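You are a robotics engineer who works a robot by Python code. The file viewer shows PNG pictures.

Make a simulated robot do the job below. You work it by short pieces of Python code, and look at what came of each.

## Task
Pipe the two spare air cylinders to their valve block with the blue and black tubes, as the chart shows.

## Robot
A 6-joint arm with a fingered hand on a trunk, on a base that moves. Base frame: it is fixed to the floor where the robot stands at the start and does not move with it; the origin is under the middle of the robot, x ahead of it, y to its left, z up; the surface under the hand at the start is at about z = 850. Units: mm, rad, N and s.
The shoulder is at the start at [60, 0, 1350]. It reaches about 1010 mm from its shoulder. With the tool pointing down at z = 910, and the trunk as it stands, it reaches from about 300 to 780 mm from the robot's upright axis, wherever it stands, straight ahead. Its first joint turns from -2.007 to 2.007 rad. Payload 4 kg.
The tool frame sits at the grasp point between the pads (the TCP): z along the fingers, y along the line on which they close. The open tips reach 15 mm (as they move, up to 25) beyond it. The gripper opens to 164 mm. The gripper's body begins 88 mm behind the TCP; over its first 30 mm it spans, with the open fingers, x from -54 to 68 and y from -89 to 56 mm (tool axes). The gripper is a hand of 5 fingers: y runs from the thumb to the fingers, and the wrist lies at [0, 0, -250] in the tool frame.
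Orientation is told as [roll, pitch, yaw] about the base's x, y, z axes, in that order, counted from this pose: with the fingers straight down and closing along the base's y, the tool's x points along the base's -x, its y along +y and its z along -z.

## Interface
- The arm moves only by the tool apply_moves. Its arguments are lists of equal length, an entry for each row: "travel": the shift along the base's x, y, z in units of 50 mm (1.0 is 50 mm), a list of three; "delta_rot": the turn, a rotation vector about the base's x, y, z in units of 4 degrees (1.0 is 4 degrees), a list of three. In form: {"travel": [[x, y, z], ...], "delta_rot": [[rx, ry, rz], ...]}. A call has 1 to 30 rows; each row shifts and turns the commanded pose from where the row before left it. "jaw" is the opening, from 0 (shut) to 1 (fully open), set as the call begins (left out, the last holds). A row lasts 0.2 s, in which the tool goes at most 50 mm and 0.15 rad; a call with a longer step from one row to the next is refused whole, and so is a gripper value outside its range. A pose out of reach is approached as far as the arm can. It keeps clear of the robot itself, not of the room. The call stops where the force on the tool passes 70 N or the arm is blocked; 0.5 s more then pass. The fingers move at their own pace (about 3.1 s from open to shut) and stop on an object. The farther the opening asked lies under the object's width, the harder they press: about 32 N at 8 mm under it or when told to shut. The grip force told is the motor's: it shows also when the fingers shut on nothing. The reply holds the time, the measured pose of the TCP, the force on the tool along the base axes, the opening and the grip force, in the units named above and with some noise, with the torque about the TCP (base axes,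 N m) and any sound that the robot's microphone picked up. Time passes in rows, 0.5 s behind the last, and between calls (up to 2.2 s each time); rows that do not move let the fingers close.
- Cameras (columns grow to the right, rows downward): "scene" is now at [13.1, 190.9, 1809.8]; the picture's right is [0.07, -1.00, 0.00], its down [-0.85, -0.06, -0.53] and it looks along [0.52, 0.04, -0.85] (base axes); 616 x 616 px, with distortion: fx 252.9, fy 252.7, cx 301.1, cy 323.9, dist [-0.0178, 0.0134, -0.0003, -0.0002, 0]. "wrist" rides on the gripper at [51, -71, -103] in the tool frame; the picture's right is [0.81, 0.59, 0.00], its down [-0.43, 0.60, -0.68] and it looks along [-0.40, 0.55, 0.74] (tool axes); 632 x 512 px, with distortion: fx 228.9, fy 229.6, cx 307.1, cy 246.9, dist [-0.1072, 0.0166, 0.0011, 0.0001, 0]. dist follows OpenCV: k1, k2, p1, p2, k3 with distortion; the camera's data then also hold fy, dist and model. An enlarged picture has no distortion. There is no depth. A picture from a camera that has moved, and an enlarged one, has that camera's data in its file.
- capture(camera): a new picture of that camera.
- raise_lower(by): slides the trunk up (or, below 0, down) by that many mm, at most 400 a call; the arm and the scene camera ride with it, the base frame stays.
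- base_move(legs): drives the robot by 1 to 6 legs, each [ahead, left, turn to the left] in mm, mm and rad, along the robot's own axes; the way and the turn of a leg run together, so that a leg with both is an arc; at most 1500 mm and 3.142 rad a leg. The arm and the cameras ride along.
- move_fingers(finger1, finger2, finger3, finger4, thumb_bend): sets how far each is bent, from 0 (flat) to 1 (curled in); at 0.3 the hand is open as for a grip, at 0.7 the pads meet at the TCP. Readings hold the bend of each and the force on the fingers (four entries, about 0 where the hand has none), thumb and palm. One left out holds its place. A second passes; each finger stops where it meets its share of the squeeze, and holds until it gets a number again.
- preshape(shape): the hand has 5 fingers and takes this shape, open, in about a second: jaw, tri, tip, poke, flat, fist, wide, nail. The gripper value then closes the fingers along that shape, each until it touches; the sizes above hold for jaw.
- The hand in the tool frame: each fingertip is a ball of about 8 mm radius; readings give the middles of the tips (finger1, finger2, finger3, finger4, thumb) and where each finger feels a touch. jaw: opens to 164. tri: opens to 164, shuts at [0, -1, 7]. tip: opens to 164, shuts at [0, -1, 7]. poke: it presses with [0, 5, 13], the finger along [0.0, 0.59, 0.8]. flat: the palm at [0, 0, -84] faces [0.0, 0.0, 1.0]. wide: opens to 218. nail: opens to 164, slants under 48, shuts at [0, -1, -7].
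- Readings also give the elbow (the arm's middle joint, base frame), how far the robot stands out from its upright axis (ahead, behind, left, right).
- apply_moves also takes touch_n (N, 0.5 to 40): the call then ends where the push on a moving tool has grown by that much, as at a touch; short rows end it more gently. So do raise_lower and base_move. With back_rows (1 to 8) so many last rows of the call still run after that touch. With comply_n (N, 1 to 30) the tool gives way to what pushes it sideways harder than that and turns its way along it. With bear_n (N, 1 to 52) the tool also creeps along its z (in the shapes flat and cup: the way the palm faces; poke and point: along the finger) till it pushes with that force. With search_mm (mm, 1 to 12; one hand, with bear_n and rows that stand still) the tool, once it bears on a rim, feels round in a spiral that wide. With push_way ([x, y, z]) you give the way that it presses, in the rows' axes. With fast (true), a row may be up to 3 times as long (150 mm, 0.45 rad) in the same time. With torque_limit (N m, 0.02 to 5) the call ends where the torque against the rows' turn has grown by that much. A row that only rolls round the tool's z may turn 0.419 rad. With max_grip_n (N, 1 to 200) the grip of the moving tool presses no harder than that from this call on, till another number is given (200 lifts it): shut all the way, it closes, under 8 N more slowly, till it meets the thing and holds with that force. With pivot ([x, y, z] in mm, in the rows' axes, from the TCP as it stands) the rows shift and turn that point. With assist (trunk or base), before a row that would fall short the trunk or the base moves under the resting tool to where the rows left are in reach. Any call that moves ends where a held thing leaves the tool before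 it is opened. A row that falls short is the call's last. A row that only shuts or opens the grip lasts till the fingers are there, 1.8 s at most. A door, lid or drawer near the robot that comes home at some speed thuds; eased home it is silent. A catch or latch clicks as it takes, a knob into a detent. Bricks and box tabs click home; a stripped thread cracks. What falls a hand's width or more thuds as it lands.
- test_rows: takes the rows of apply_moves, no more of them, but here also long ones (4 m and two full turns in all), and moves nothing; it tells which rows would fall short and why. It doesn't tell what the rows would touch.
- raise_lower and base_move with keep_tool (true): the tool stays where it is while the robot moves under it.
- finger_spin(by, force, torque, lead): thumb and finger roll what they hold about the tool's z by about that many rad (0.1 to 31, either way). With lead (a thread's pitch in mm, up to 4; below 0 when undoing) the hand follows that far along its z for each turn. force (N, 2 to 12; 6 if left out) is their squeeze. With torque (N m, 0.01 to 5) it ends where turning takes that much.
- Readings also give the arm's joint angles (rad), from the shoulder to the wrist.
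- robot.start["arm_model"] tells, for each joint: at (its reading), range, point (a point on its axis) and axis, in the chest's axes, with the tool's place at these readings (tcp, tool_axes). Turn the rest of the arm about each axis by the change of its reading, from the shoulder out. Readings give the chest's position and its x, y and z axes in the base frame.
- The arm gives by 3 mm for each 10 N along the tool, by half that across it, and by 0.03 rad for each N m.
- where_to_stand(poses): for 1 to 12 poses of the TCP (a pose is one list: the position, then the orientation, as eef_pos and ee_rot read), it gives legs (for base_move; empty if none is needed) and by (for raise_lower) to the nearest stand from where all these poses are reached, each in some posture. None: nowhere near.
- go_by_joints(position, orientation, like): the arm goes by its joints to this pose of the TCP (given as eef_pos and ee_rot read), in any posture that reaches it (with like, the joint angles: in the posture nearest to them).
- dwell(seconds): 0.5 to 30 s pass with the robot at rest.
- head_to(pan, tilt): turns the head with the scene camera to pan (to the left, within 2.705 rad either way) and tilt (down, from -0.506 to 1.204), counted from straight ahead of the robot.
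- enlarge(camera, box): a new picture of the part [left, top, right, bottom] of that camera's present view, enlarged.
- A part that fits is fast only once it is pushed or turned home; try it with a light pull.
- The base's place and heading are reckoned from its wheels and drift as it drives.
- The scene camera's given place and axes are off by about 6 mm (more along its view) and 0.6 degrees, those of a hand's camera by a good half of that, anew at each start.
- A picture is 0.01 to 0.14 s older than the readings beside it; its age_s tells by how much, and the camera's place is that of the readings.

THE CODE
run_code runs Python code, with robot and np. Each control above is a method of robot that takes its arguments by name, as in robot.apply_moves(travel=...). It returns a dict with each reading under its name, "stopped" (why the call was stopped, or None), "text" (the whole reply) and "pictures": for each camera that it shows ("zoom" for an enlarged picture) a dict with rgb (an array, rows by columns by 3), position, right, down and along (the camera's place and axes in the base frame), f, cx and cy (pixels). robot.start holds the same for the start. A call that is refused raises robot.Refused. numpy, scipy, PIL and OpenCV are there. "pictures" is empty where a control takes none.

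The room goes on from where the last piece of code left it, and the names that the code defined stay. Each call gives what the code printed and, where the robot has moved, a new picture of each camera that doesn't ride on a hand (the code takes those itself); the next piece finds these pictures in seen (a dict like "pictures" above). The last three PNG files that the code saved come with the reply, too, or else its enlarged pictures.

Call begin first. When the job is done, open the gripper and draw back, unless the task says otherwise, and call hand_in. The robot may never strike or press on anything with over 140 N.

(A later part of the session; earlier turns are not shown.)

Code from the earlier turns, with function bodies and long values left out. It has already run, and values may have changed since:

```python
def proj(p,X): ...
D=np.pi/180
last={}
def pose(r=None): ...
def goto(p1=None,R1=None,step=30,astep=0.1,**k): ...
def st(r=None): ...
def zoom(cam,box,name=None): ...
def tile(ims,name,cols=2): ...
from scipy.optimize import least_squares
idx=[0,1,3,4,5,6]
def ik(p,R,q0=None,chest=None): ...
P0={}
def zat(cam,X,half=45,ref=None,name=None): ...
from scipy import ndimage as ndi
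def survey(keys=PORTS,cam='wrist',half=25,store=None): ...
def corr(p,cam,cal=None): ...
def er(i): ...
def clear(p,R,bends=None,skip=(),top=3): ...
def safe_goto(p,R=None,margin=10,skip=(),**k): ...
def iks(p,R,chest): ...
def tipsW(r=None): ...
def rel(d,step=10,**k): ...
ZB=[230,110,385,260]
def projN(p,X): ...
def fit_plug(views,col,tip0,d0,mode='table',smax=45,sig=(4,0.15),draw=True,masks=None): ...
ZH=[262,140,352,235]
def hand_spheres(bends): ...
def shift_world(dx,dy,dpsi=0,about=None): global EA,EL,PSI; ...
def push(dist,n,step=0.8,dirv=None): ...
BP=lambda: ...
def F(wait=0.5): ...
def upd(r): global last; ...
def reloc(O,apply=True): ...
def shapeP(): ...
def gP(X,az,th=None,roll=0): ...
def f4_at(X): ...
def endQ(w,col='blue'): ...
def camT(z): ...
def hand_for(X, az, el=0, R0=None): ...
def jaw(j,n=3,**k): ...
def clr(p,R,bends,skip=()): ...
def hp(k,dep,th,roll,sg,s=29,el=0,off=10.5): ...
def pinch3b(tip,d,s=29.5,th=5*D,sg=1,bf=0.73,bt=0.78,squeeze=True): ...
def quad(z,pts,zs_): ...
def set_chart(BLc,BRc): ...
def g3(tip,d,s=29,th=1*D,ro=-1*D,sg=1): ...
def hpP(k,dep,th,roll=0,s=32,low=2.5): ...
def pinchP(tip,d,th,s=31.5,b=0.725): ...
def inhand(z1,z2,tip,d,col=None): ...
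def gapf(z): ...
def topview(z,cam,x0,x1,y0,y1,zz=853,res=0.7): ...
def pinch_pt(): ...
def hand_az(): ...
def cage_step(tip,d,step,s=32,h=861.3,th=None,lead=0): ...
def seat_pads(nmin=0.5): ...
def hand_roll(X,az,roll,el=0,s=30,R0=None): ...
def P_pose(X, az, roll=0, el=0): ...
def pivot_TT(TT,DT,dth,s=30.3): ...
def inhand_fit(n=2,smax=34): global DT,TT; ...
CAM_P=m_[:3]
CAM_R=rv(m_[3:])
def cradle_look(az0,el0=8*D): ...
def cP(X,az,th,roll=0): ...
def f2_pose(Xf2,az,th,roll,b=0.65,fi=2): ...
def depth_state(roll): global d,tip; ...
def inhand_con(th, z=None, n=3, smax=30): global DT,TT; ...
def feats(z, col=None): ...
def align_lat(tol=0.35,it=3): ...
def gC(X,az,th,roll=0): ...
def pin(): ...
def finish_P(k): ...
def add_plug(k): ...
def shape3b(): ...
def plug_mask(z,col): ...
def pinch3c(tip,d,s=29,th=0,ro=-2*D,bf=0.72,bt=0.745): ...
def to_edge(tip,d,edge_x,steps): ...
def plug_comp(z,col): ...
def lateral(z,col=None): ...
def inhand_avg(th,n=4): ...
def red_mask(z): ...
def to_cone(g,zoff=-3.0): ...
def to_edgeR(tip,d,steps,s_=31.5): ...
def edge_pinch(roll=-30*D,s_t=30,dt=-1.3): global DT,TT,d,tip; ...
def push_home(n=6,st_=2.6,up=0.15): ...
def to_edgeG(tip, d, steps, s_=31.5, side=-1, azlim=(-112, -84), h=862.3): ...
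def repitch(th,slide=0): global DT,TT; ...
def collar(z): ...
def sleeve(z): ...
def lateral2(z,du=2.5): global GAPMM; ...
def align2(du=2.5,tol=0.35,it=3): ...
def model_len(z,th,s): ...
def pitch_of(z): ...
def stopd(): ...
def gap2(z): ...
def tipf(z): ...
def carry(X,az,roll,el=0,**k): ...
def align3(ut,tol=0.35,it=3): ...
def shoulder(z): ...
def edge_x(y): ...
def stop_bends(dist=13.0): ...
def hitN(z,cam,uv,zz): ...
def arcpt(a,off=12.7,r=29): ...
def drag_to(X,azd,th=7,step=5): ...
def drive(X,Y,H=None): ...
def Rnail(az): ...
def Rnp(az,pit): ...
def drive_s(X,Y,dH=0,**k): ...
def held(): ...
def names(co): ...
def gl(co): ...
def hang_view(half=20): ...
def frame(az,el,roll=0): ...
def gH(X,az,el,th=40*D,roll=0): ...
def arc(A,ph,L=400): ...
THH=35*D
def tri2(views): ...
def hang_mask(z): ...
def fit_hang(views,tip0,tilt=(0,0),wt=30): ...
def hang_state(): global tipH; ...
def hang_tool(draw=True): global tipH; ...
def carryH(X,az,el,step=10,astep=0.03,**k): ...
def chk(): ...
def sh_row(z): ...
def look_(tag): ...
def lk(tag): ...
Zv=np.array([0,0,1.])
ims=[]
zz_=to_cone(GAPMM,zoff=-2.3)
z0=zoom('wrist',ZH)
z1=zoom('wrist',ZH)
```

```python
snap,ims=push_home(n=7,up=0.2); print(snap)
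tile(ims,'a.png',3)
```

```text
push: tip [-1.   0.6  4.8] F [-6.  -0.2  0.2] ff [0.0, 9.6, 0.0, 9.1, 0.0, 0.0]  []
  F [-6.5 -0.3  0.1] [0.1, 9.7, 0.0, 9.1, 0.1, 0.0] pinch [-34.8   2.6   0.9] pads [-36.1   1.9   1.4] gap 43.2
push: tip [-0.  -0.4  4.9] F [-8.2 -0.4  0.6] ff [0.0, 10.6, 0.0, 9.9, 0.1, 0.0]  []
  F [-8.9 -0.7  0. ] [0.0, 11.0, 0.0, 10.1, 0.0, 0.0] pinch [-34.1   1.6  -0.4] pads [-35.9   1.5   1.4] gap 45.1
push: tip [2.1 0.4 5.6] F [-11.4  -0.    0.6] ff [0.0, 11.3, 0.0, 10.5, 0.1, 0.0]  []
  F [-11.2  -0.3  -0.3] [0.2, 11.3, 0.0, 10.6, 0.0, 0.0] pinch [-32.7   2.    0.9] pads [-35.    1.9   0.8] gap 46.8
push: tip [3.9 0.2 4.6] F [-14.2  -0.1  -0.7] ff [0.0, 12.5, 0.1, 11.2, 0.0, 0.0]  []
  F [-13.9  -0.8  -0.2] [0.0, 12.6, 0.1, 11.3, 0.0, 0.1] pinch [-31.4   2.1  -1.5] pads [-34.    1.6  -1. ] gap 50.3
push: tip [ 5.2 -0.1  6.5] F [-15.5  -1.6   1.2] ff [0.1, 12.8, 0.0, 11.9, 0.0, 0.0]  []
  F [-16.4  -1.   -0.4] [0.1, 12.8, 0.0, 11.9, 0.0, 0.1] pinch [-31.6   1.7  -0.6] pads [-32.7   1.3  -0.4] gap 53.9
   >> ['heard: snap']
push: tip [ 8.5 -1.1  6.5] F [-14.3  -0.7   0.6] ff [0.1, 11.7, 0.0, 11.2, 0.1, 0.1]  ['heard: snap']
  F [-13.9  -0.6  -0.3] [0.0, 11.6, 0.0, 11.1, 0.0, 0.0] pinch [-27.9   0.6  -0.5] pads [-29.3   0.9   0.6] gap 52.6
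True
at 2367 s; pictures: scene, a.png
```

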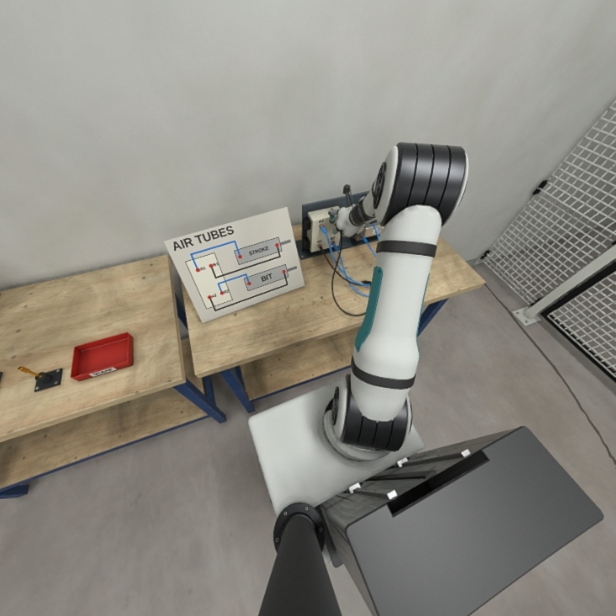

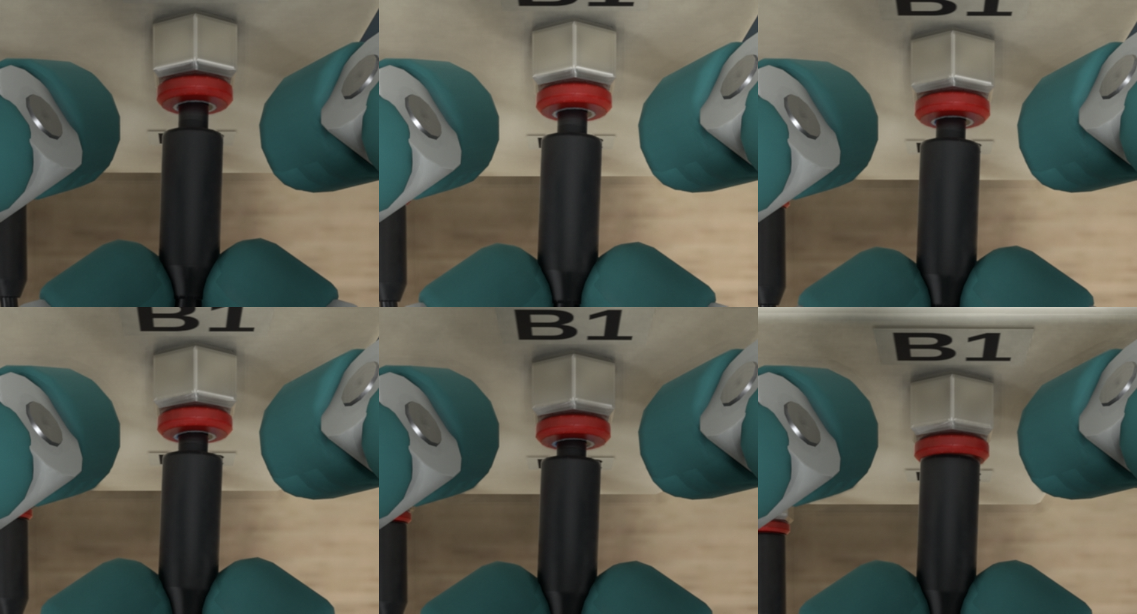

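```python
zz_=finish_P('B1'); add_plug('B1')
r=safe_goto(*gP([470,230,1130],0,35*D)); st()
w=robot.capture(camera='wrist')['pictures']['wrist']
zs=zoom('scene',[260,180,440,360])
tile(zz_+[w,zs],'a.png')
```

```text
F [-13.8  -0.7  -0.8] depth 8.4
F [-5.6 -1.7 -2. ] depth 5.2
F [-1.6 -0.3 -3.3] depth 5.1
F [-0.1 -0.1 -2.4] depth 4.2
pads [-31.5   1.2  -0.6]
clear (4.7, 'block', 'f5.2')
grip [-23.    1.3  -2. ] [-3.   0.3  0.3] [0.0, 8.2, 0.0, 8.7, 0.0, 0.1]
pull [-0.9 -0.2 -0.2] [-22.6   1.3  -0.5]
pull [ 4.1 -0.   0. ] [-23.5   0.3   0.1]
pull [ 6.7  0.1 -0.2] [-24.8   0.9   0.3]
F [ 6.6 -0.5 -0.3] depth 8.5
F [2.1 0.2 0.1] depth 9.0
pos [468.1, 231.6, 1140.2] rot [-0.521, 0.348, 2.105] F [0.2, 0.0, 0.5] op 25.9 g 0.1 ff [0.0, 0.0, 0.0, 0.0, 0.1, 0.0] q [0.7, 0.115, 0.0, 2.018, 0.691, 0.632, 1.314]
at 2386 s; pictures: scene, a.png
```

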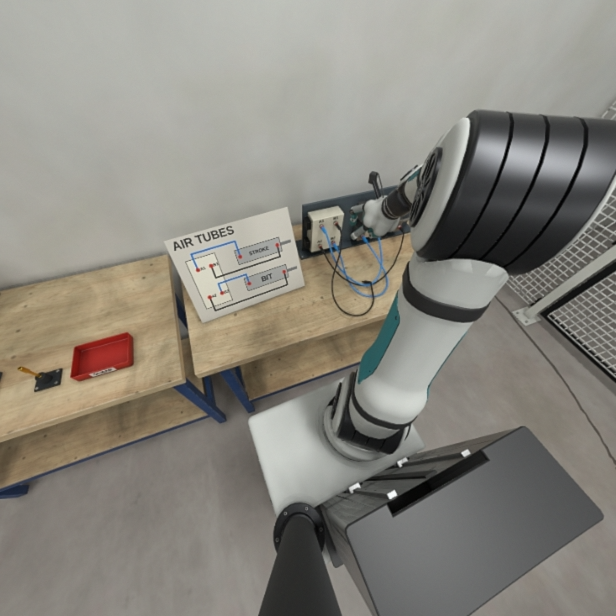

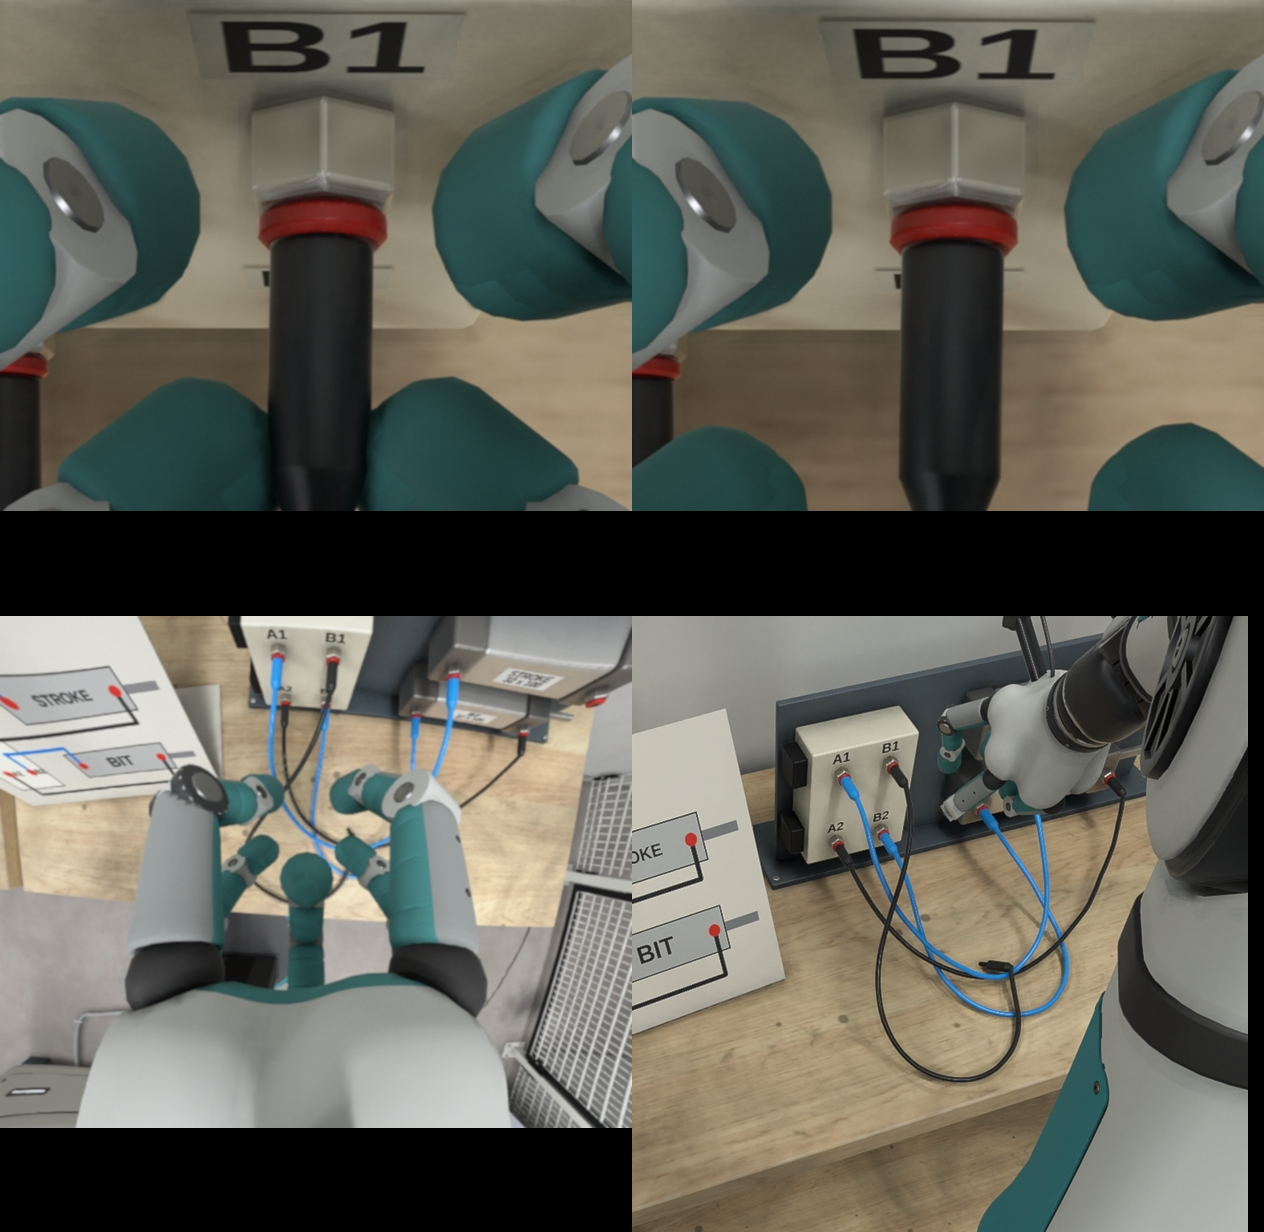

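```python
X2=hitN(zs,'scene',np.array([995-632,966-616]),864); print(X2)
V=[]
for X,A in ((X2+[-25,-15,95],30),(X2+[-15,-35,75],50)):
    r=safe_goto(*gP(X,A*D,35*D)); upd(robot.dwell(seconds=0.5)); V.append(zoom('wrist',ZB))
zs=zat('scene',X2,half=20)
tile(V+[zs],'a.png')
```

```text
[464.7 148.6 864. ]
at 2390 s; pictures: scene, a.png
```

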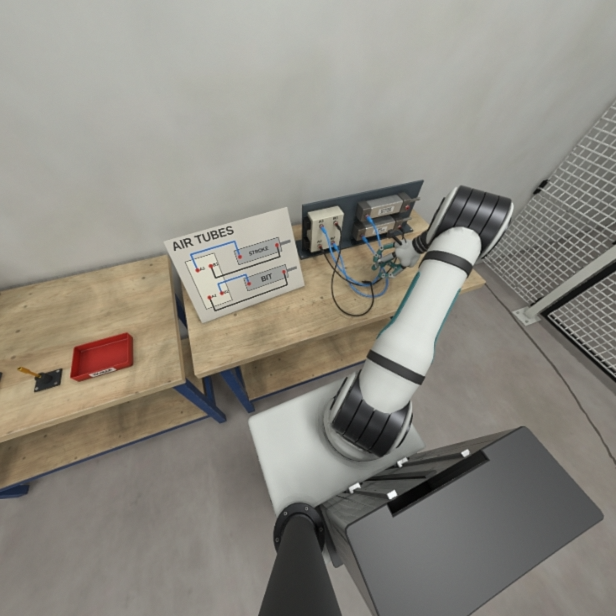

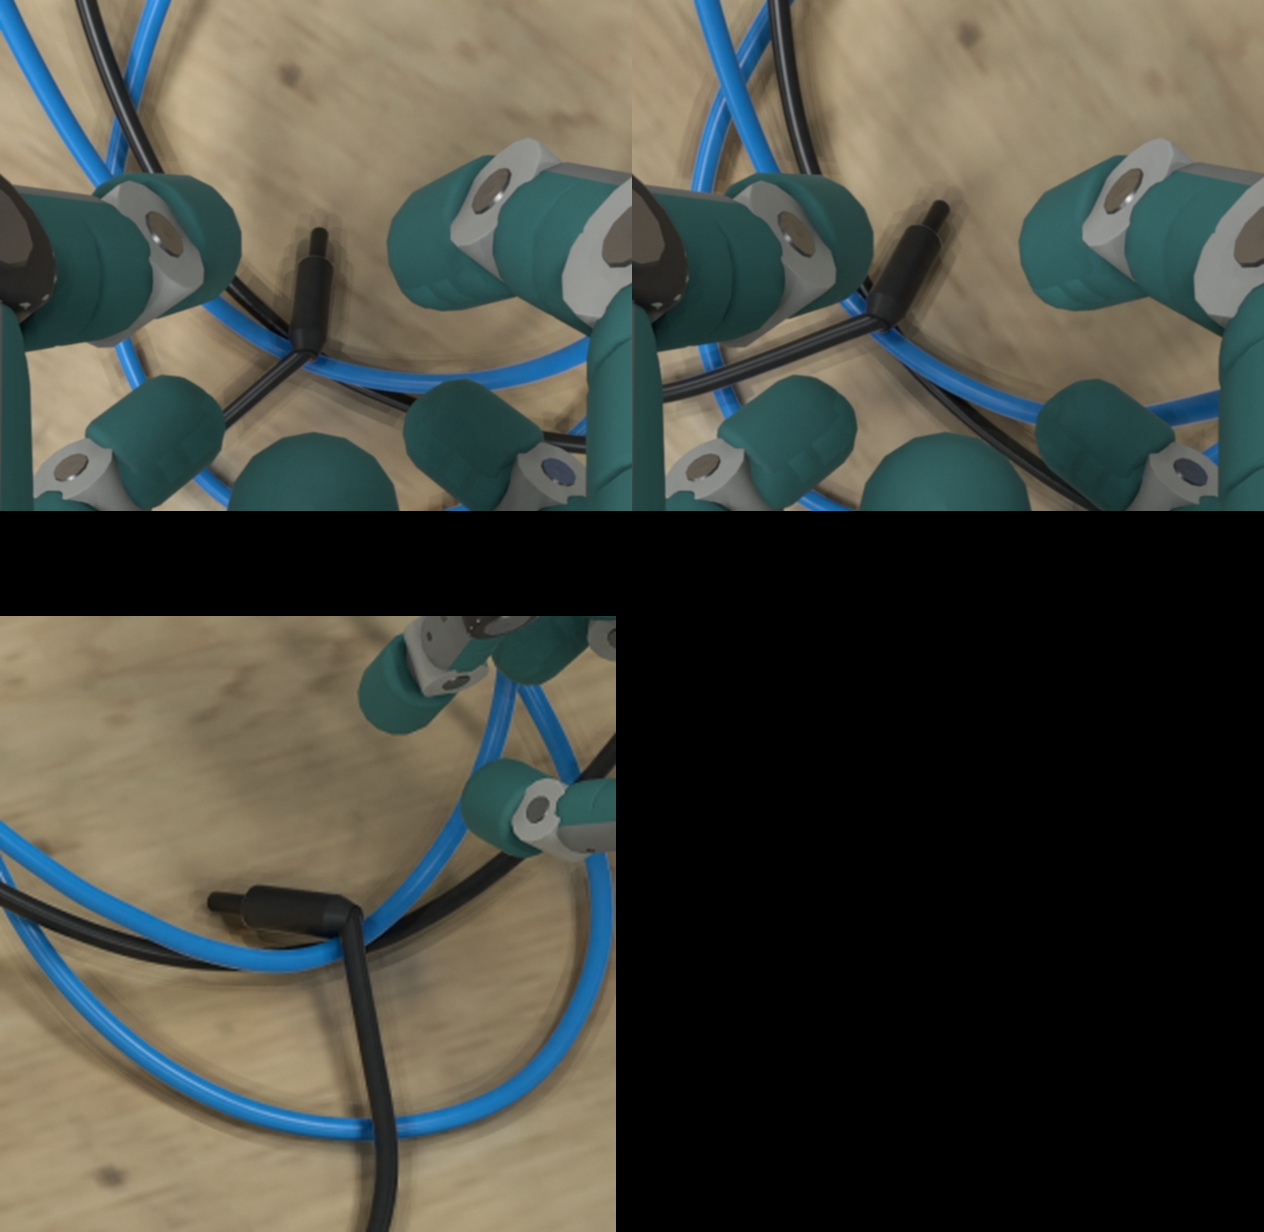

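```python
t0=tri2([(V[0],'wrist',(319,230)),(V[1],'wrist',(942-632,204)),(zs,'scene',(208,901-616))])
c0=tri2([(V[0],'wrist',(306,352)),(V[1],'wrist',(879-632,321)),(zs,'scene',(354,915-616))])
print(t0,c0,np.linalg.norm(t0-c0)); d0=(t0-c0)/np.linalg.norm(t0-c0)
tip,d,im_=fit_plug([(V[0],'wrist'),(V[1],'wrist'),(zs,'scene')],'black',t0,d0,mode='free',smax=36)
print('pinch point',tip-d*34)
# blue loop in 3D from the scene and wrist views
def trace(z1,cam1,pts,z2,cam2,colr):
    im=np.asarray(z2['rgb']).astype(float); m=(im[...,2]>im[...,0]+60) if colr=='blue' else plug_mask(z2,'black'); dt=ndi.gaussian_filter(ndi.distance_transform_edt(m),1); c2=corr(z2,cam2); out=[]
    for uv in pts:
        Xs=np.array([hitN(z1,cam1,np.array(uv,float),h) for h in np.arange(853,900,1.)]); u2=projN(c2,Xs); sc=ndi.map_coordinates(dt,[u2[:,1],u2[:,0]],order=1); out.append(np.r_[Xs[sc.argmax()],sc.max()])
    return np.array(out)
print(trace(zs,'scene',[(100,898-616),(170,936-616),(230,957-616),(290,962-616),(385,915-616),(420,878-616),(450,840-616)],V[0],'wrist','blue'))
print(trace(zs,'scene',[(100,898-616),(170,936-616),(230,957-616),(290,962-616),(385,915-616),(420,878-616),(450,840-616)],V[1],'wrist','blue'))
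tile(im_,'a.png')
```

```text
[484.3 156.5 851.5] [448.4 140.  875.5] 46.286063207140074
plug tip [483.  155.1 853.6] az 22.0 el -29.4 med res 0.50 n 169
pinch point [455.6 144.  870.3]
[[463.3 212.6 899.    9.9]
 [476.6 173.5 853.    0. ]
 [463.6 162.5 853.    0. ]
 [446.4 158.  867.    7.9]
 [450.4 126.1 867.    8.6]
 [454.4 114.  872.    9.1]
 [457.3 105.1 880.    3.5]]
[[469.  207.6 891.    9.2]
 [449.2 199.  893.    9.7]
 [435.6 189.8 895.    5.5]
 [455.6 148.7 853.    0. ]
 [448.4 128.2 870.    9.4]
 [452.4 116.1 875.    9.6]
 [458.7 103.6 878.    9.5]]
at 2390 s; pictures: a.png
```

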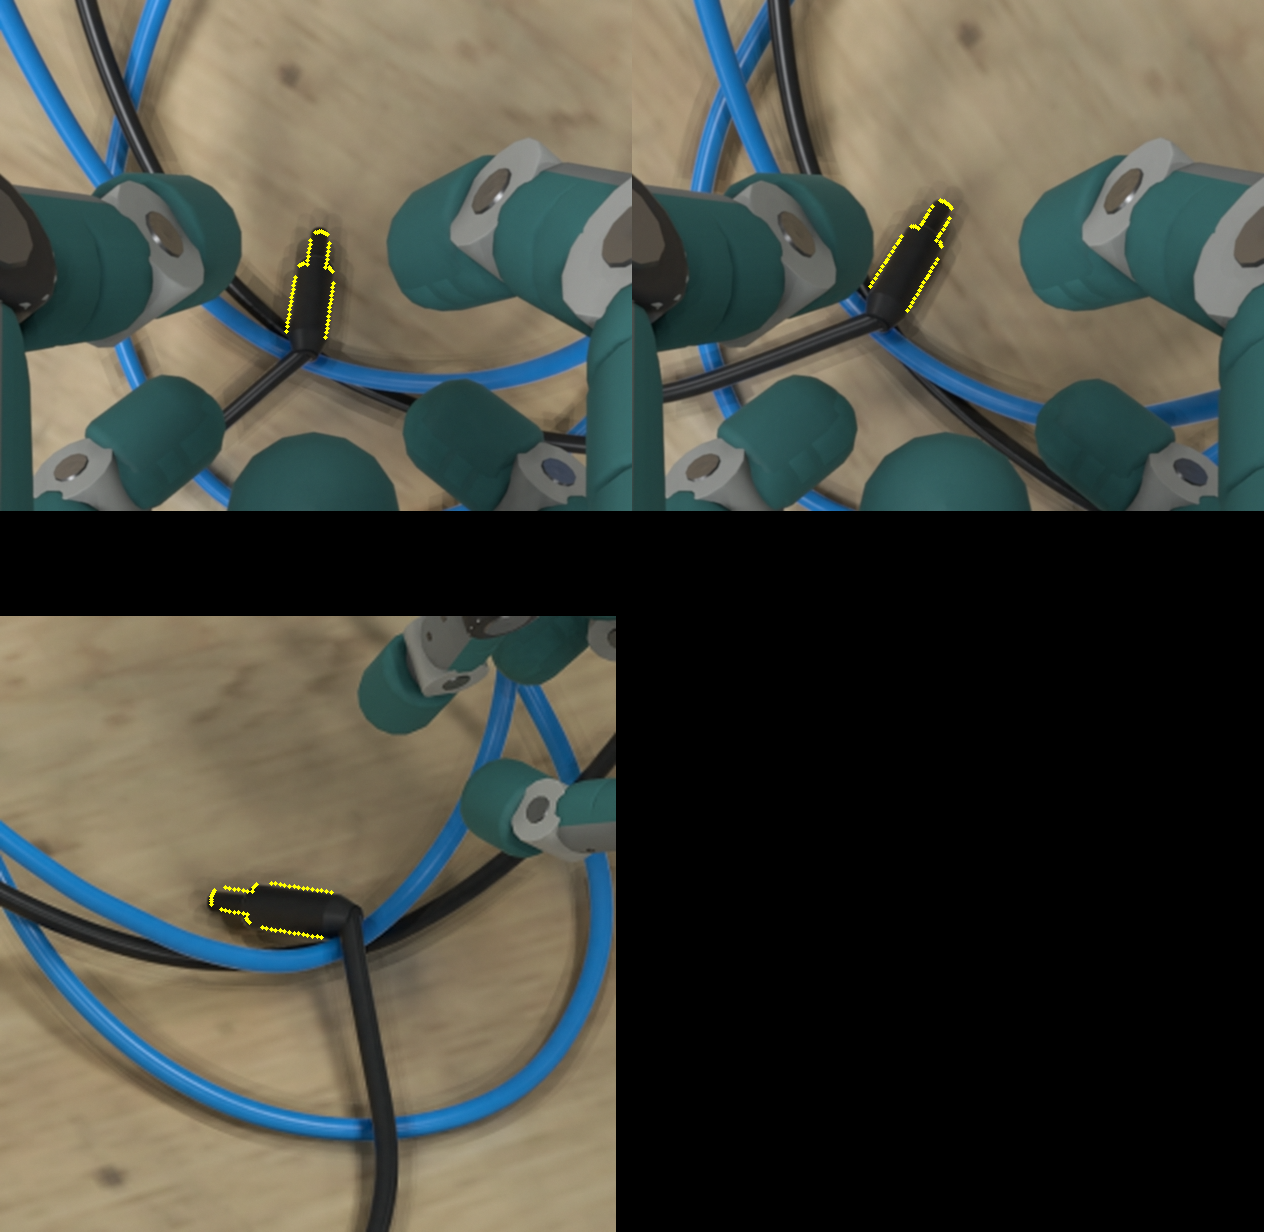

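```python
XP=np.array([456,144,870.]); AP=23*D; EP=-30*D; RP=18*D
for bx,by,cz in ((-70,200,1180),(-70,200,1080),(-100,130,1100),(-70,260,1100),(-70,200,1000)):
    chs=(np.array([bx+5,by,cz],float),np.eye(3))
    sol=iks(*gH(XP,AP,EP,THH,RP),chs); print(bx,by,cz,sol)
    for s0 in sol:
        if s0[4]<0: continue
        q=np.zeros(7); q[idx]=s0; out=[]
        for X,A,el,ro in ((XP+[0,0,40],23,-15,10),([455,120,950],10,0,0),([470,0,1020],-15,0,0),([540,-100,1040],-8,0,0),(P0['SR']-EA*30,PSI/D,0,0)):
            q,e=ik(*gH(X,A*D,el*D,THH,ro*D),q,chs); out.append((q[3:].tolist(),e))
        q,e=ik(*gC(P0['SR']-EA*26,PSI,43*D),q,chs); out.append((q[3:].tolist(),e)); print('    ',out)
print(clear(*gH(XP,AP,EP,THH,RP),[0.56,0.64,1,0.64,0.56]))
```

```text
-70 200 1180 [[0.26, 0.63, 1.97, -2.7, -0.67, -1.49], [0.26, 0.63, 1.97, 0.44, 0.67, 1.65]]
     [([2.19, 0.83, 0.47, 1.15], 0.0), ([2.44, 1.95, 0.3, 0.14], 0.0), ([2.32, 0.97, 0.13, 1.39], 0.0), ([1.93, 0.77, 0.38, 1.38], 0.0), ([1.68, 0.71, 0.44, 1.42], 0.0), ([1.77, 1.23, 0.37, 0.9], 0.0)]
-70 200 1080 [[0.26, 0.42, 1.98, -2.78, -0.86, -1.37], [0.26, 0.42, 1.98, 0.36, 0.86, 1.77]]
     [([2.18, 0.58, 0.65, 1.44], 0.0), ([2.41, 0.98, 0.33, 1.15], 0.0), ([2.24, 0.3, 0.37, 2.08], 0.0), ([1.85, 0.5, 0.56, 1.69], 0.0), ([1.61, 0.51, 0.6, 1.66], 0.0), ([1.72, 0.84, 0.48, 1.33], 0.0)]
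-100 130 1100 [[0.11, 0.49, 1.92, -2.75, -0.8, -1.26], [0.11, 0.49, 1.92, 0.39, 0.8, 1.89]]
     [([2.14, 0.59, 0.56, 1.58], 0.0), ([2.38, 1.02, 0.18, 1.28], 0.0), ([2.25, -0.03, 0.29, 2.56], 0.0), ([1.9, 0.41, 0.45, 1.88], 0.0), ([1.66, 0.44, 0.5, 1.81], 0.0), ([1.77, 0.83, 0.36, 1.43], 0.0)]
-70 260 1100 [[0.38, 0.5, 1.91, -2.8, -0.87, -1.48], [0.38, 0.5, 1.91, 0.34, 0.87, 1.66]]
     [([2.12, 0.59, 0.68, 1.3], 0.0), ([2.36, 1.11, 0.4, 0.88], 0.0), ([2.17, 0.52, 0.37, 1.75], 0.0), ([1.74, 0.57, 0.6, 1.55], 0.0), ([1.49, 0.55, 0.65, 1.55], 0.0), ([1.59, 0.87, 0.54, 1.24], 0.0)]
-70 200 1000 [[0.26, 0.28, 1.93, -2.83, -1.03, -1.3], [0.26, 0.28, 1.93, 0.32, 1.03, 1.84]]
     [([2.11, 0.46, 0.83, 1.59], 0.0), ([2.33, 0.59, 0.5, 1.57], 0.0), ([2.12, 0.2, 0.57, 2.19], 0.0), ([1.73, 0.4, 0.73, 1.82], 0.0), ([1.5, 0.41, 0.76, 1.78], 0.0), ([1.62, 0.64, 0.61, 1.56], 0.0)]
[(6.6, 'table', 'f2.2'), (41.1, 'plugSL', 'cam'), (53.0, 'plugBL', 'f1.0')]
at 2390 s; pictures: none, as the robot has not moved
```

```python
upd(robot.move_fingers(finger1=0.56,thumb_bend=0.56,finger2=0.62,finger4=0.62))
p,R=pose(); safe_goto(p+[-20,20,80],R); safe_goto(*gP([420,330,1250],10*D,35*D))
drive(-70,200); upd(robot.raise_lower(by=float(1060-last['chest position'][2]))); st()
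upd(robot.head_to(pan=-0.25,tilt=0.95))
O=[]
r=safe_goto(*gP([520,-105,1130],PSI,42*D)); print(survey(keys=['SR'],cam='wrist',half=25,store=O))
r=safe_goto(*gP([565,-112,1070],PSI,40*D)); print(survey(keys=['SR'],cam='wrist',half=25,store=O))
r=safe_goto(*gP([560,-85,1065],PSI-15*D,40*D)); print(survey(keys=['SR'],cam='wrist',half=25,store=O))
w=robot.capture(camera='wrist')['pictures']['wrist']
reloc(O); print(P0['SR'],PSI/D)
for o in O: print(o['k'],o['cam'],o['uv'],proj(corr(o['p'],o['cam']),P0[o['k']]),o['dia'])
tile([w],'a.png',1)
```

```text
None [-73.1, 198.9, -0.011]
pos [419.3, 6.3, 1139.7] rot [-0.517, 0.347, 2.284] F [0.1, 0.7, 0.5] op 27.9 g 0.0 ff [0.0, 0.0, 0.1, 0.0, 0.1, 0.1] q [0.63, -0.216, 0.0, 2.056, 0.552, 0.93, 1.44] 
['SR']
['SR']
['SR']
reloc [-1.  -2.8 -0.  -0. ] res [-1.1  0.4  0.3  0.6  0.4 -1.3]
[ 638.7 -121.9 1018.3] -4.04958624239798
SR wrist [358.9 218.2] [350.8 220.9] 91.20372772216797
SR wrist [345.3 212.8] [348.5 218.5] 119.67414855957031
SR wrist [359.9 218.6] [363.6 205.7] 127.25699615478516
at 2405 s; pictures: scene, a.png
```

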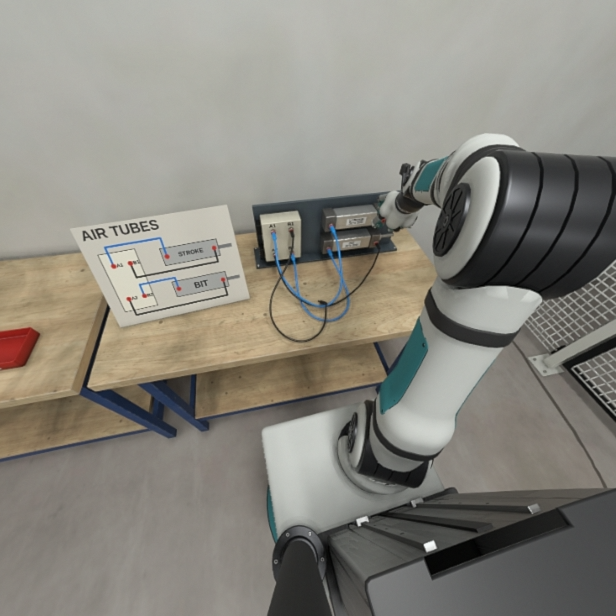

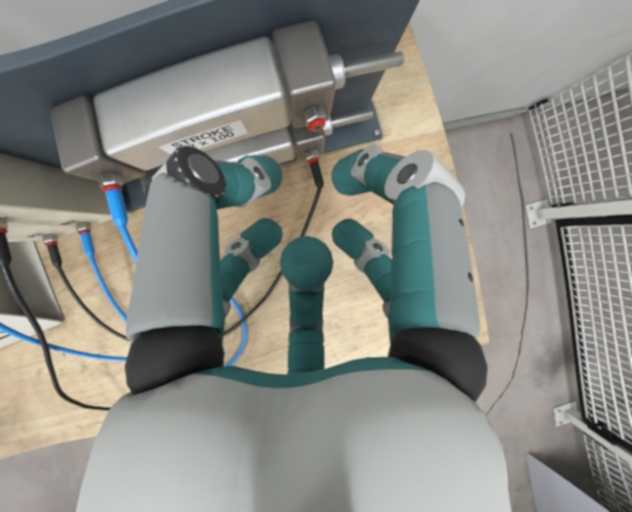

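```python
zs=zoom('scene',[265,235,365,335])
safe_goto(*gP([470,20,1090],0,30*D)); r=safe_goto(*gP([440,125,985],20*D,25*D)); upd(robot.dwell(seconds=0.5))
zw=zoom('wrist',[180,60,460,290])
tile([zs,zw],'a.png')
```

```text
at 2409 s; pictures: scene, a.png
```

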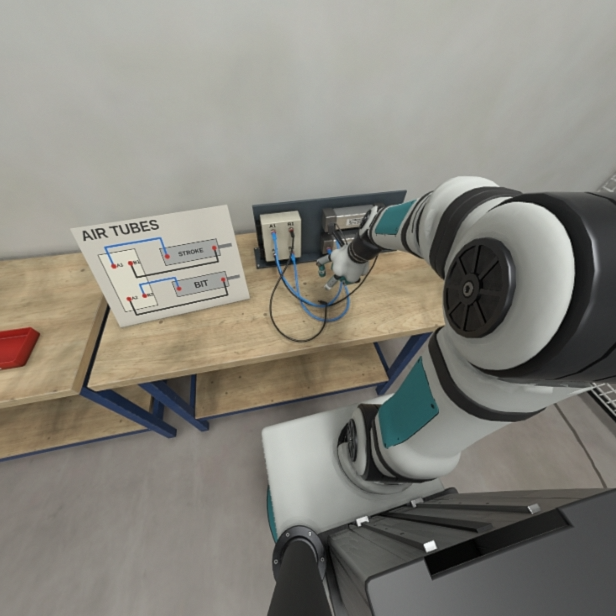

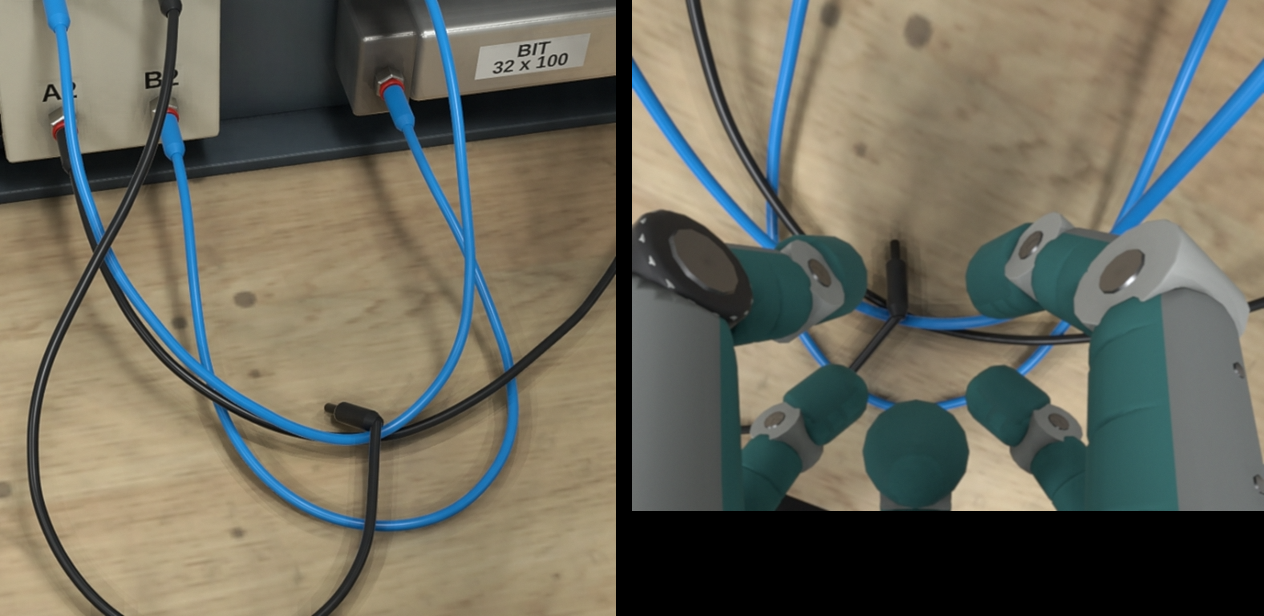

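```python
from scipy.interpolate import splprep,splev
ps=np.array([(62,30),(68,100),(78,180),(100,245),(140,305),(190,365),(240,405),(290,432),(340,440),(390,428),(430,395),(457,352),(468,290),(468,220),(460,130),(448,60),(435,5)],float)
pw=np.array([(2,62),(50,140),(95,200),(140,243),(232,310),(265,321),(310,325),(360,321),(490,222),(540,163),(590,110),(630,68)],float)
cw=corr(zw,'wrist'); cs=corr(zs,'scene')
rays=np.array([np.array(cs['along'])+np.array(cs['right'])*(u-cs['cx'])/cs['f']+np.array(cs['down'])*(v-cs['cy'])/cs['f'] for u,v in ps])
def curve(h,n=300):
    P=np.array(cs['position'])+rays*((h-cs['position'][2])/rays[:,2])[:,None]; tck,_=splprep(P.T,s=0,k=3); return P,np.array(splev(np.linspace(0,1,n),tck)).T
def fcur(h):
    P,Cc=curve(h,900); uv=projN(cw,Cc); r=[np.linalg.norm(uv-q_,axis=1).min()*0.4 for q_ in pw]
    return np.r_[r,np.diff(h,3)*0.25,(h[0]-1018)*0.5,(h[-1]-1012)*0.2,(h[8]-868)*0.5]
h0=np.array([1018,1005,975,945,915,890,875,868,868,870,876,888,910,940,975,1000,1012.]); s_=least_squares(fcur,h0,diff_step=1e-3); P,BLUE=curve(s_.x); print(P,np.round(s_.fun[:12],1))
t0=tri2([(zw,'wrist',(894-632,242)),(zs,'scene',(326,408))]); c0=tri2([(zw,'wrist',(897-632,315)),(zs,'scene',(378,421))]); print(t0,c0)
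tip,d,im_=fit_plug([(zw,'wrist'),(zs,'scene')],'black',t0,(t0-c0)/np.linalg.norm(t0-c0),mode='free',smax=36)
XP=tip-d*33.5; print(XP)
S_,N_=hand_spheres([0.56,0.645,1,0.645,0.56])
for ro in (-10,0,8,16,24):
    p,R=gH(XP,np.arctan2(d[1],d[0]),np.arcsin(d[2]),THH,ro*D); W_=S_[:,:3]@R.T+p
    dd=np.linalg.norm(W_[:,None]-BLUE[None],axis=2).min(1)-S_[:,3]-3; o=np.argsort(dd); seen_=[]
    print(ro,[(N_[i],round(dd[i],1)) for i in o[:14] if not(N_[i] in seen_ or seen_.append(N_[i]))])
```

```text
[[ 631.8  261.8 1018.7]
 [ 588.9  268.5 1008.1]
 [ 549.2  273.1  989.7]
 [ 525.7  268.4  965.4]
 [ 504.6  253.5  938.9]
 [ 478.9  233.6  914.3]
 [ 462.6  210.5  893.5]
 [ 450.1  185.8  877.9]
 [ 444.   158.9  869.7]
 [ 444.6  130.   870.1]
 [ 455.4  103.9  877.8]
 [ 471.8   83.6  889.4]
 [ 502.3   67.7  903.5]
 [ 537.4   57.2  921.7]
 [ 583.6   48.2  946.1]
 [ 606.6   51.1  977.2]
 [ 607.1   63.2 1014.6]] [0.3 0.3 0.6 0.2 0.6 0.2 0.5 1.  0.5 1.7 1.  0.2]
[481.9 153.9 852.1] [446.9 137.9 876. ]
plug tip [481.1 153.3 851.3] az 23.1 el -35.1 med res 0.40 n 114
[455.9 142.6 870.6]
-10 [('f4.2', np.float64(-8.9)), ('f2.2', np.float64(4.5)), ('f4.1', np.float64(4.8)), ('f2.1', np.float64(5.9)), ('f5.1', np.float64(8.7)), ('f5.0', np.float64(8.8))]
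0 [('f4.2', np.float64(-8.3)), ('f2.2', np.float64(-0.1)), ('f2.1', np.float64(-0.1)), ('f4.1', np.float64(5.6)), ('f2.0', np.float64(17.0))]
8 [('f4.2', np.float64(-6.3)), ('f2.2', np.float64(-4.9)), ('f2.1', np.float64(-4.9)), ('f4.1', np.float64(7.4)), ('f2.0', np.float64(11.1))]
16 [('f2.2', np.float64(-9.2)), ('f2.1', np.float64(-9.2)), ('f4.2', np.float64(-3.9)), ('f2.0', np.float64(6.6)), ('f4.1', np.float64(9.9))]
24 [('f2.2', np.float64(-9.5)), ('f2.1', np.float64(-9.5)), ('f4.2', np.float64(-1.4)), ('f2.0', np.float64(4.5)), ('f4.1', np.float64(13.0))]
at 2409 s; pictures: none, as the robot has not moved
```

```python
AP=23*D; EP=-32*D; RP=7*D; XP=np.array([455.7,142.7,870.8]); fw=np.array([np.cos(AP),np.sin(AP),0])
upd(robot.move_fingers(finger2=0.638,finger4=0.638))
for off in (fw*18+[0,0,45],fw*18+[0,0,15],fw*18+[0,0,1]):
    p,R=gH(XP+off,AP,EP,THH,RP); print(clear(p,R,top=2))
ims=[]
safe_goto(*gH(XP+fw*18+[0,0,45],AP,EP,THH,RP),step=12,astep=0.06); upd(robot.dwell(seconds=0.5)); za=zoom('wrist',ZB)
goto(*gH(XP+fw*18+[0,0,16],AP,EP,THH,RP),step=5,touch_n=3); upd(robot.dwell(seconds=0.5)); zb=zoom('wrist',ZB); st()
tip,d,im_=fit_plug([(za,'wrist'),(zb,'wrist'),(zs,'scene')],'black',tip,d,mode='free',smax=36)
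print(tip-d*33.5)
tile(im_[:2],'a.png')
```

```text
[(15.8, 'plugB1', 'cam'), (55.4, 'table', 'f2.2')]
[(13.8, 'plugB1', 'cam'), (25.4, 'table', 'f2.2')]
[(11.4, 'table', 'f2.2'), (18.4, 'plugB1', 'cam')]
pos [475.4, 149.5, 894.9] rot [-0.104, -0.064, 2.533] F [0.01, 0.26, 0.07] op 27.9 g 0.1 ff [0.0, 0.0, 0.0, 0.0, 0.0, 0.0] q [0.15, 0.358, 0.0, 1.923, 0.157, 0.878, 1.915] 
plug tip [481.6 152.6 852.4] az 23.0 el -30.3 med res 0.32 n 167
[455.  141.3 869.3]
at 2415 s; pictures: scene, a.png
```

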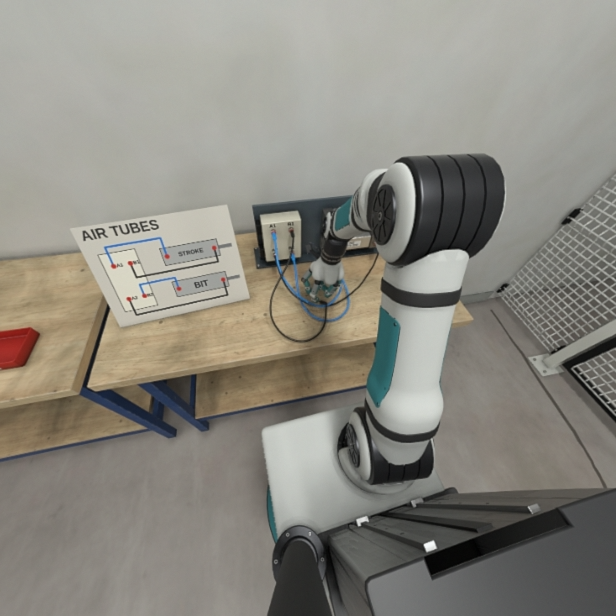

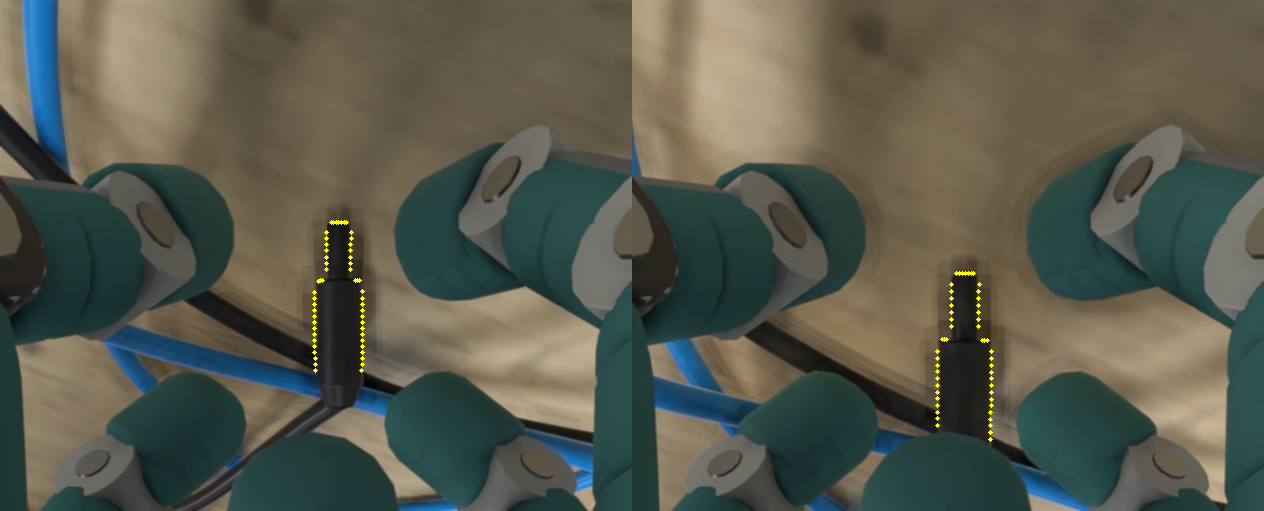

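```python
EP=-30.5*D; Fm=frame(AP,EP,RP); XP=tip-d*34+Fm[:,2]*2.4
goto(*gH(XP+fw*17,AP,EP,THH,RP),step=3,touch_n=3)
goto(*gH(XP,AP,EP,THH,RP),step=2,touch_n=3); upd(robot.dwell(seconds=1)); st()
def bench_tool():
    global tip,d
    z=zoom('wrist',ZH); m=hang_mask(z)
    tip,d,im_=fit_plug([(z,'wrist')],'black',tip,d,mode='free',smax=32,sig=(3,0.03),masks=[m])
    cp,A_=camT(z); Rn_=A_@CAM_R.T; pn=cp-Rn_@CAM_P
    tt=Rn_.T@(tip-pn); dd=Rn_.T@d; l_=np.cross([0,0,-1.],-er(3)); u_=np.cross(dd,l_)
    mid=14*np.cos(72*D)*er(3)+[0,0,6.8]; s_=(tt-mid)@dd; e=mid-(tt-dd*s_)
    print('   tool: s %.1f depth %.1f side %.1f'%(s_,e@u_,e@l_),'pitch %.1f yaw %.1f'%(np.arcsin(dd[2])/D,np.arcsin(dd@l_)/D),feats(z)); return s_,e@u_,e@l_,im_[0]
s_,dp,sd_,im=bench_tool()
zs2=zat('scene',XP,half=16)
tile([im,zs2],'a.png')
```

```text
pos [457.8, 139.0, 880.4] rot [-0.127, -0.043, 2.541] F [1.86, 0.24, 1.12] op 27.9 g 0.1 ff [0.1, 0.0, 0.0, 0.1, 0.1, 0.0] q [0.182, 0.333, 0.0, 2.005, 0.185, 0.799, 1.85] 
plug tip [ 481.6  152.6 1032.9] az 1582.8 el -30.3 med res 0.00 n 48
   tool: s -92.5 depth 56.1 side -81.7 pitch 32.8 yaw 41.7 [101.  215.8  30.   82.5  80.3]
at 2420 s; pictures: scene, a.png
```

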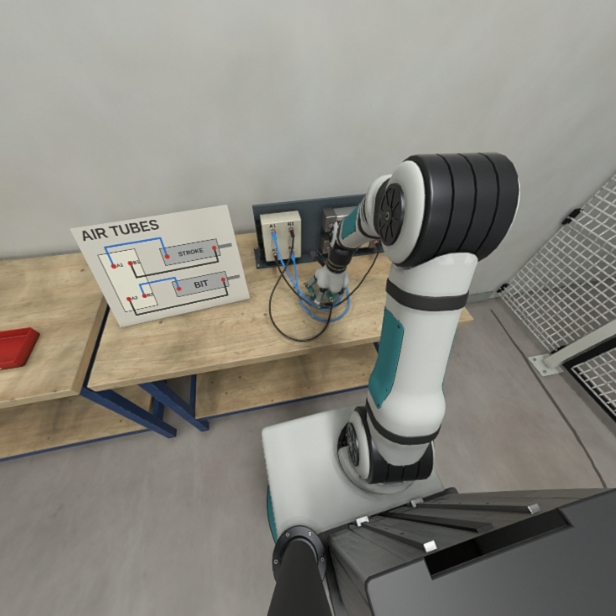

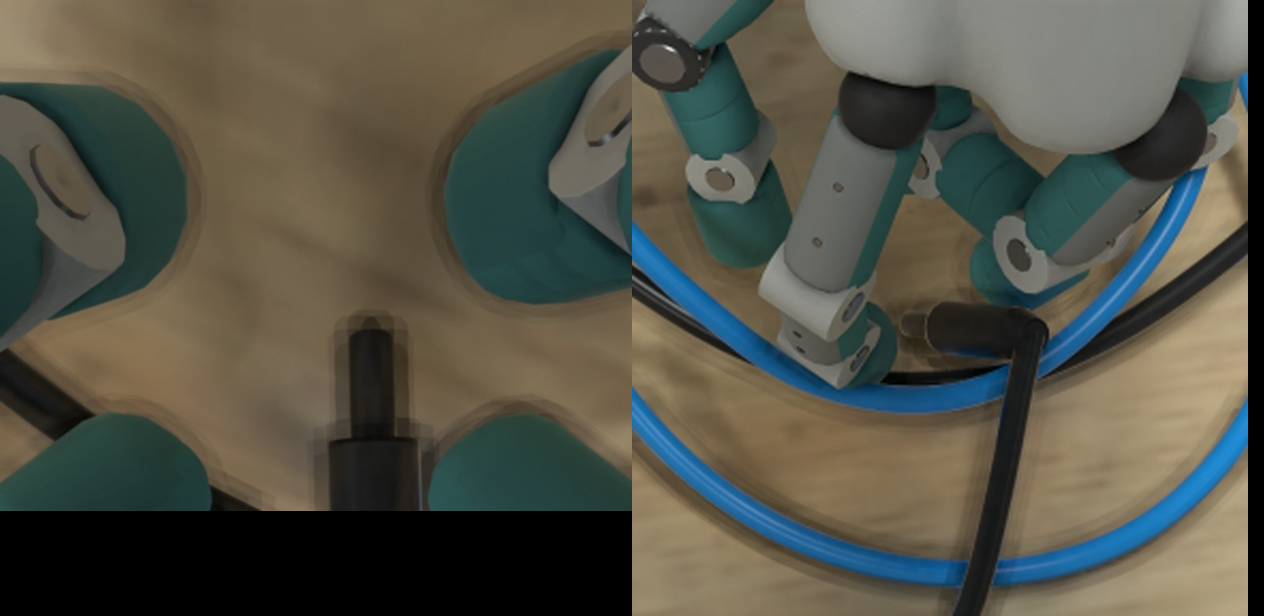

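```python
z=zoom('wrist',ZH); zB2=zoom('wrist',ZB)
t0=tri2([(z,'wrist',(371,331)),(zs2,'scene',(903-632,323))]); s1=tri2([(z,'wrist',(372,440)),(zs2,'scene',(936-632,326))]); print(t0,s1,np.linalg.norm(t0-s1))
print(hitN(z,'wrist',np.array([371,331.]),853),hitN(zs2,'scene',np.array([903-632,323.]),853))
print(pinch_pt(),tipsW(),XP); st()
tile([zB2,zs2],'a.png')
```

```text
[465.2 138.9 852. ] [455.6 134.6 860.9] 13.765511614669805
[465.5 138.5 853. ] [464.4 139.7 853. ]
[452.4 136.9 873. ] [[493.7 129.9 873.6]
 [459.1 116.7 870.6]
 [474.6 140.1 928.6]
 [445.7 157.2 875.4]
 [477.8 170.3 878.2]] [455.8 141.3 871.6]
pos [457.8, 139.0, 880.4] rot [-0.127, -0.043, 2.541] F [1.86, 0.24, 1.12] op 27.9 g 0.1 ff [0.1, 0.0, 0.0, 0.1, 0.1, 0.0] q [0.182, 0.333, 0.0, 2.005, 0.185, 0.799, 1.85]
at 2420 s; pictures: a.png
```

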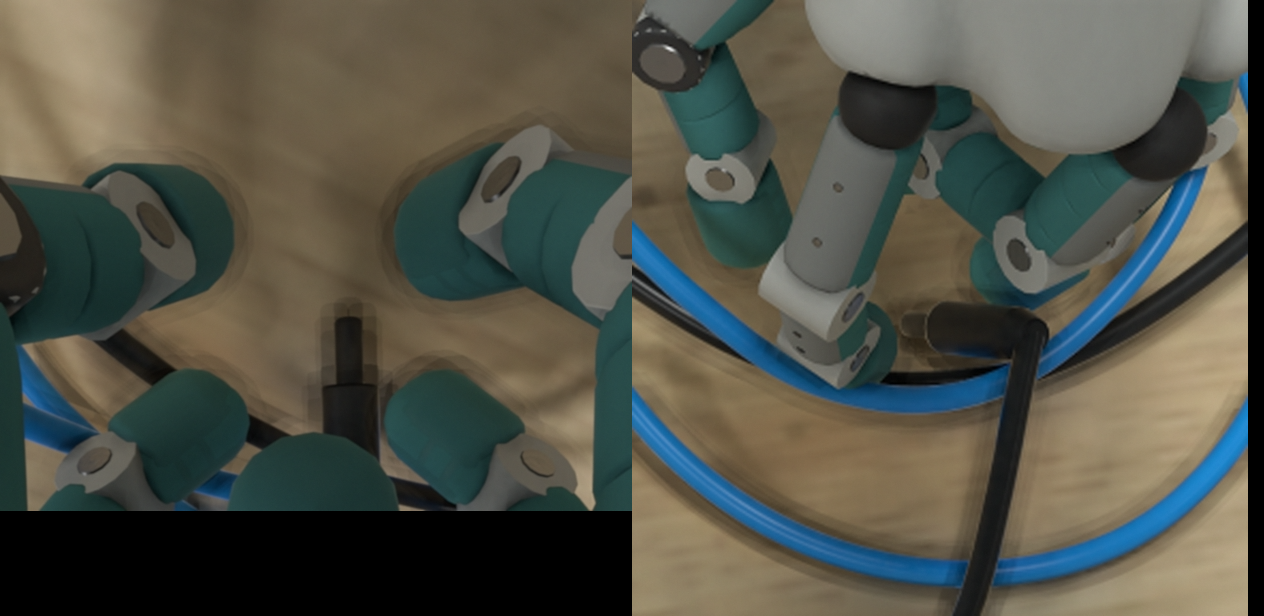

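```python
p,R=pose(); goto(p+fw*12+[0,0,3],R,step=3); p,R=pose(); goto(p+[-5,0,45],R,step=8)
safe_goto(*gP([410,130,950],0,38*D),step=12,astep=0.06); upd(robot.dwell(seconds=1))
za=zoom('wrist',ZB)
safe_goto(*gP([400,100,935],10*D,38*D),step=12,astep=0.06); upd(robot.dwell(seconds=0.5))
zb=zoom('wrist',ZB)
zs2=zat('scene',[420,140,868],half=22)
tile([za,zb,zs2],'a.png')
```

```text
at 2428 s; pictures: scene, a.png
```

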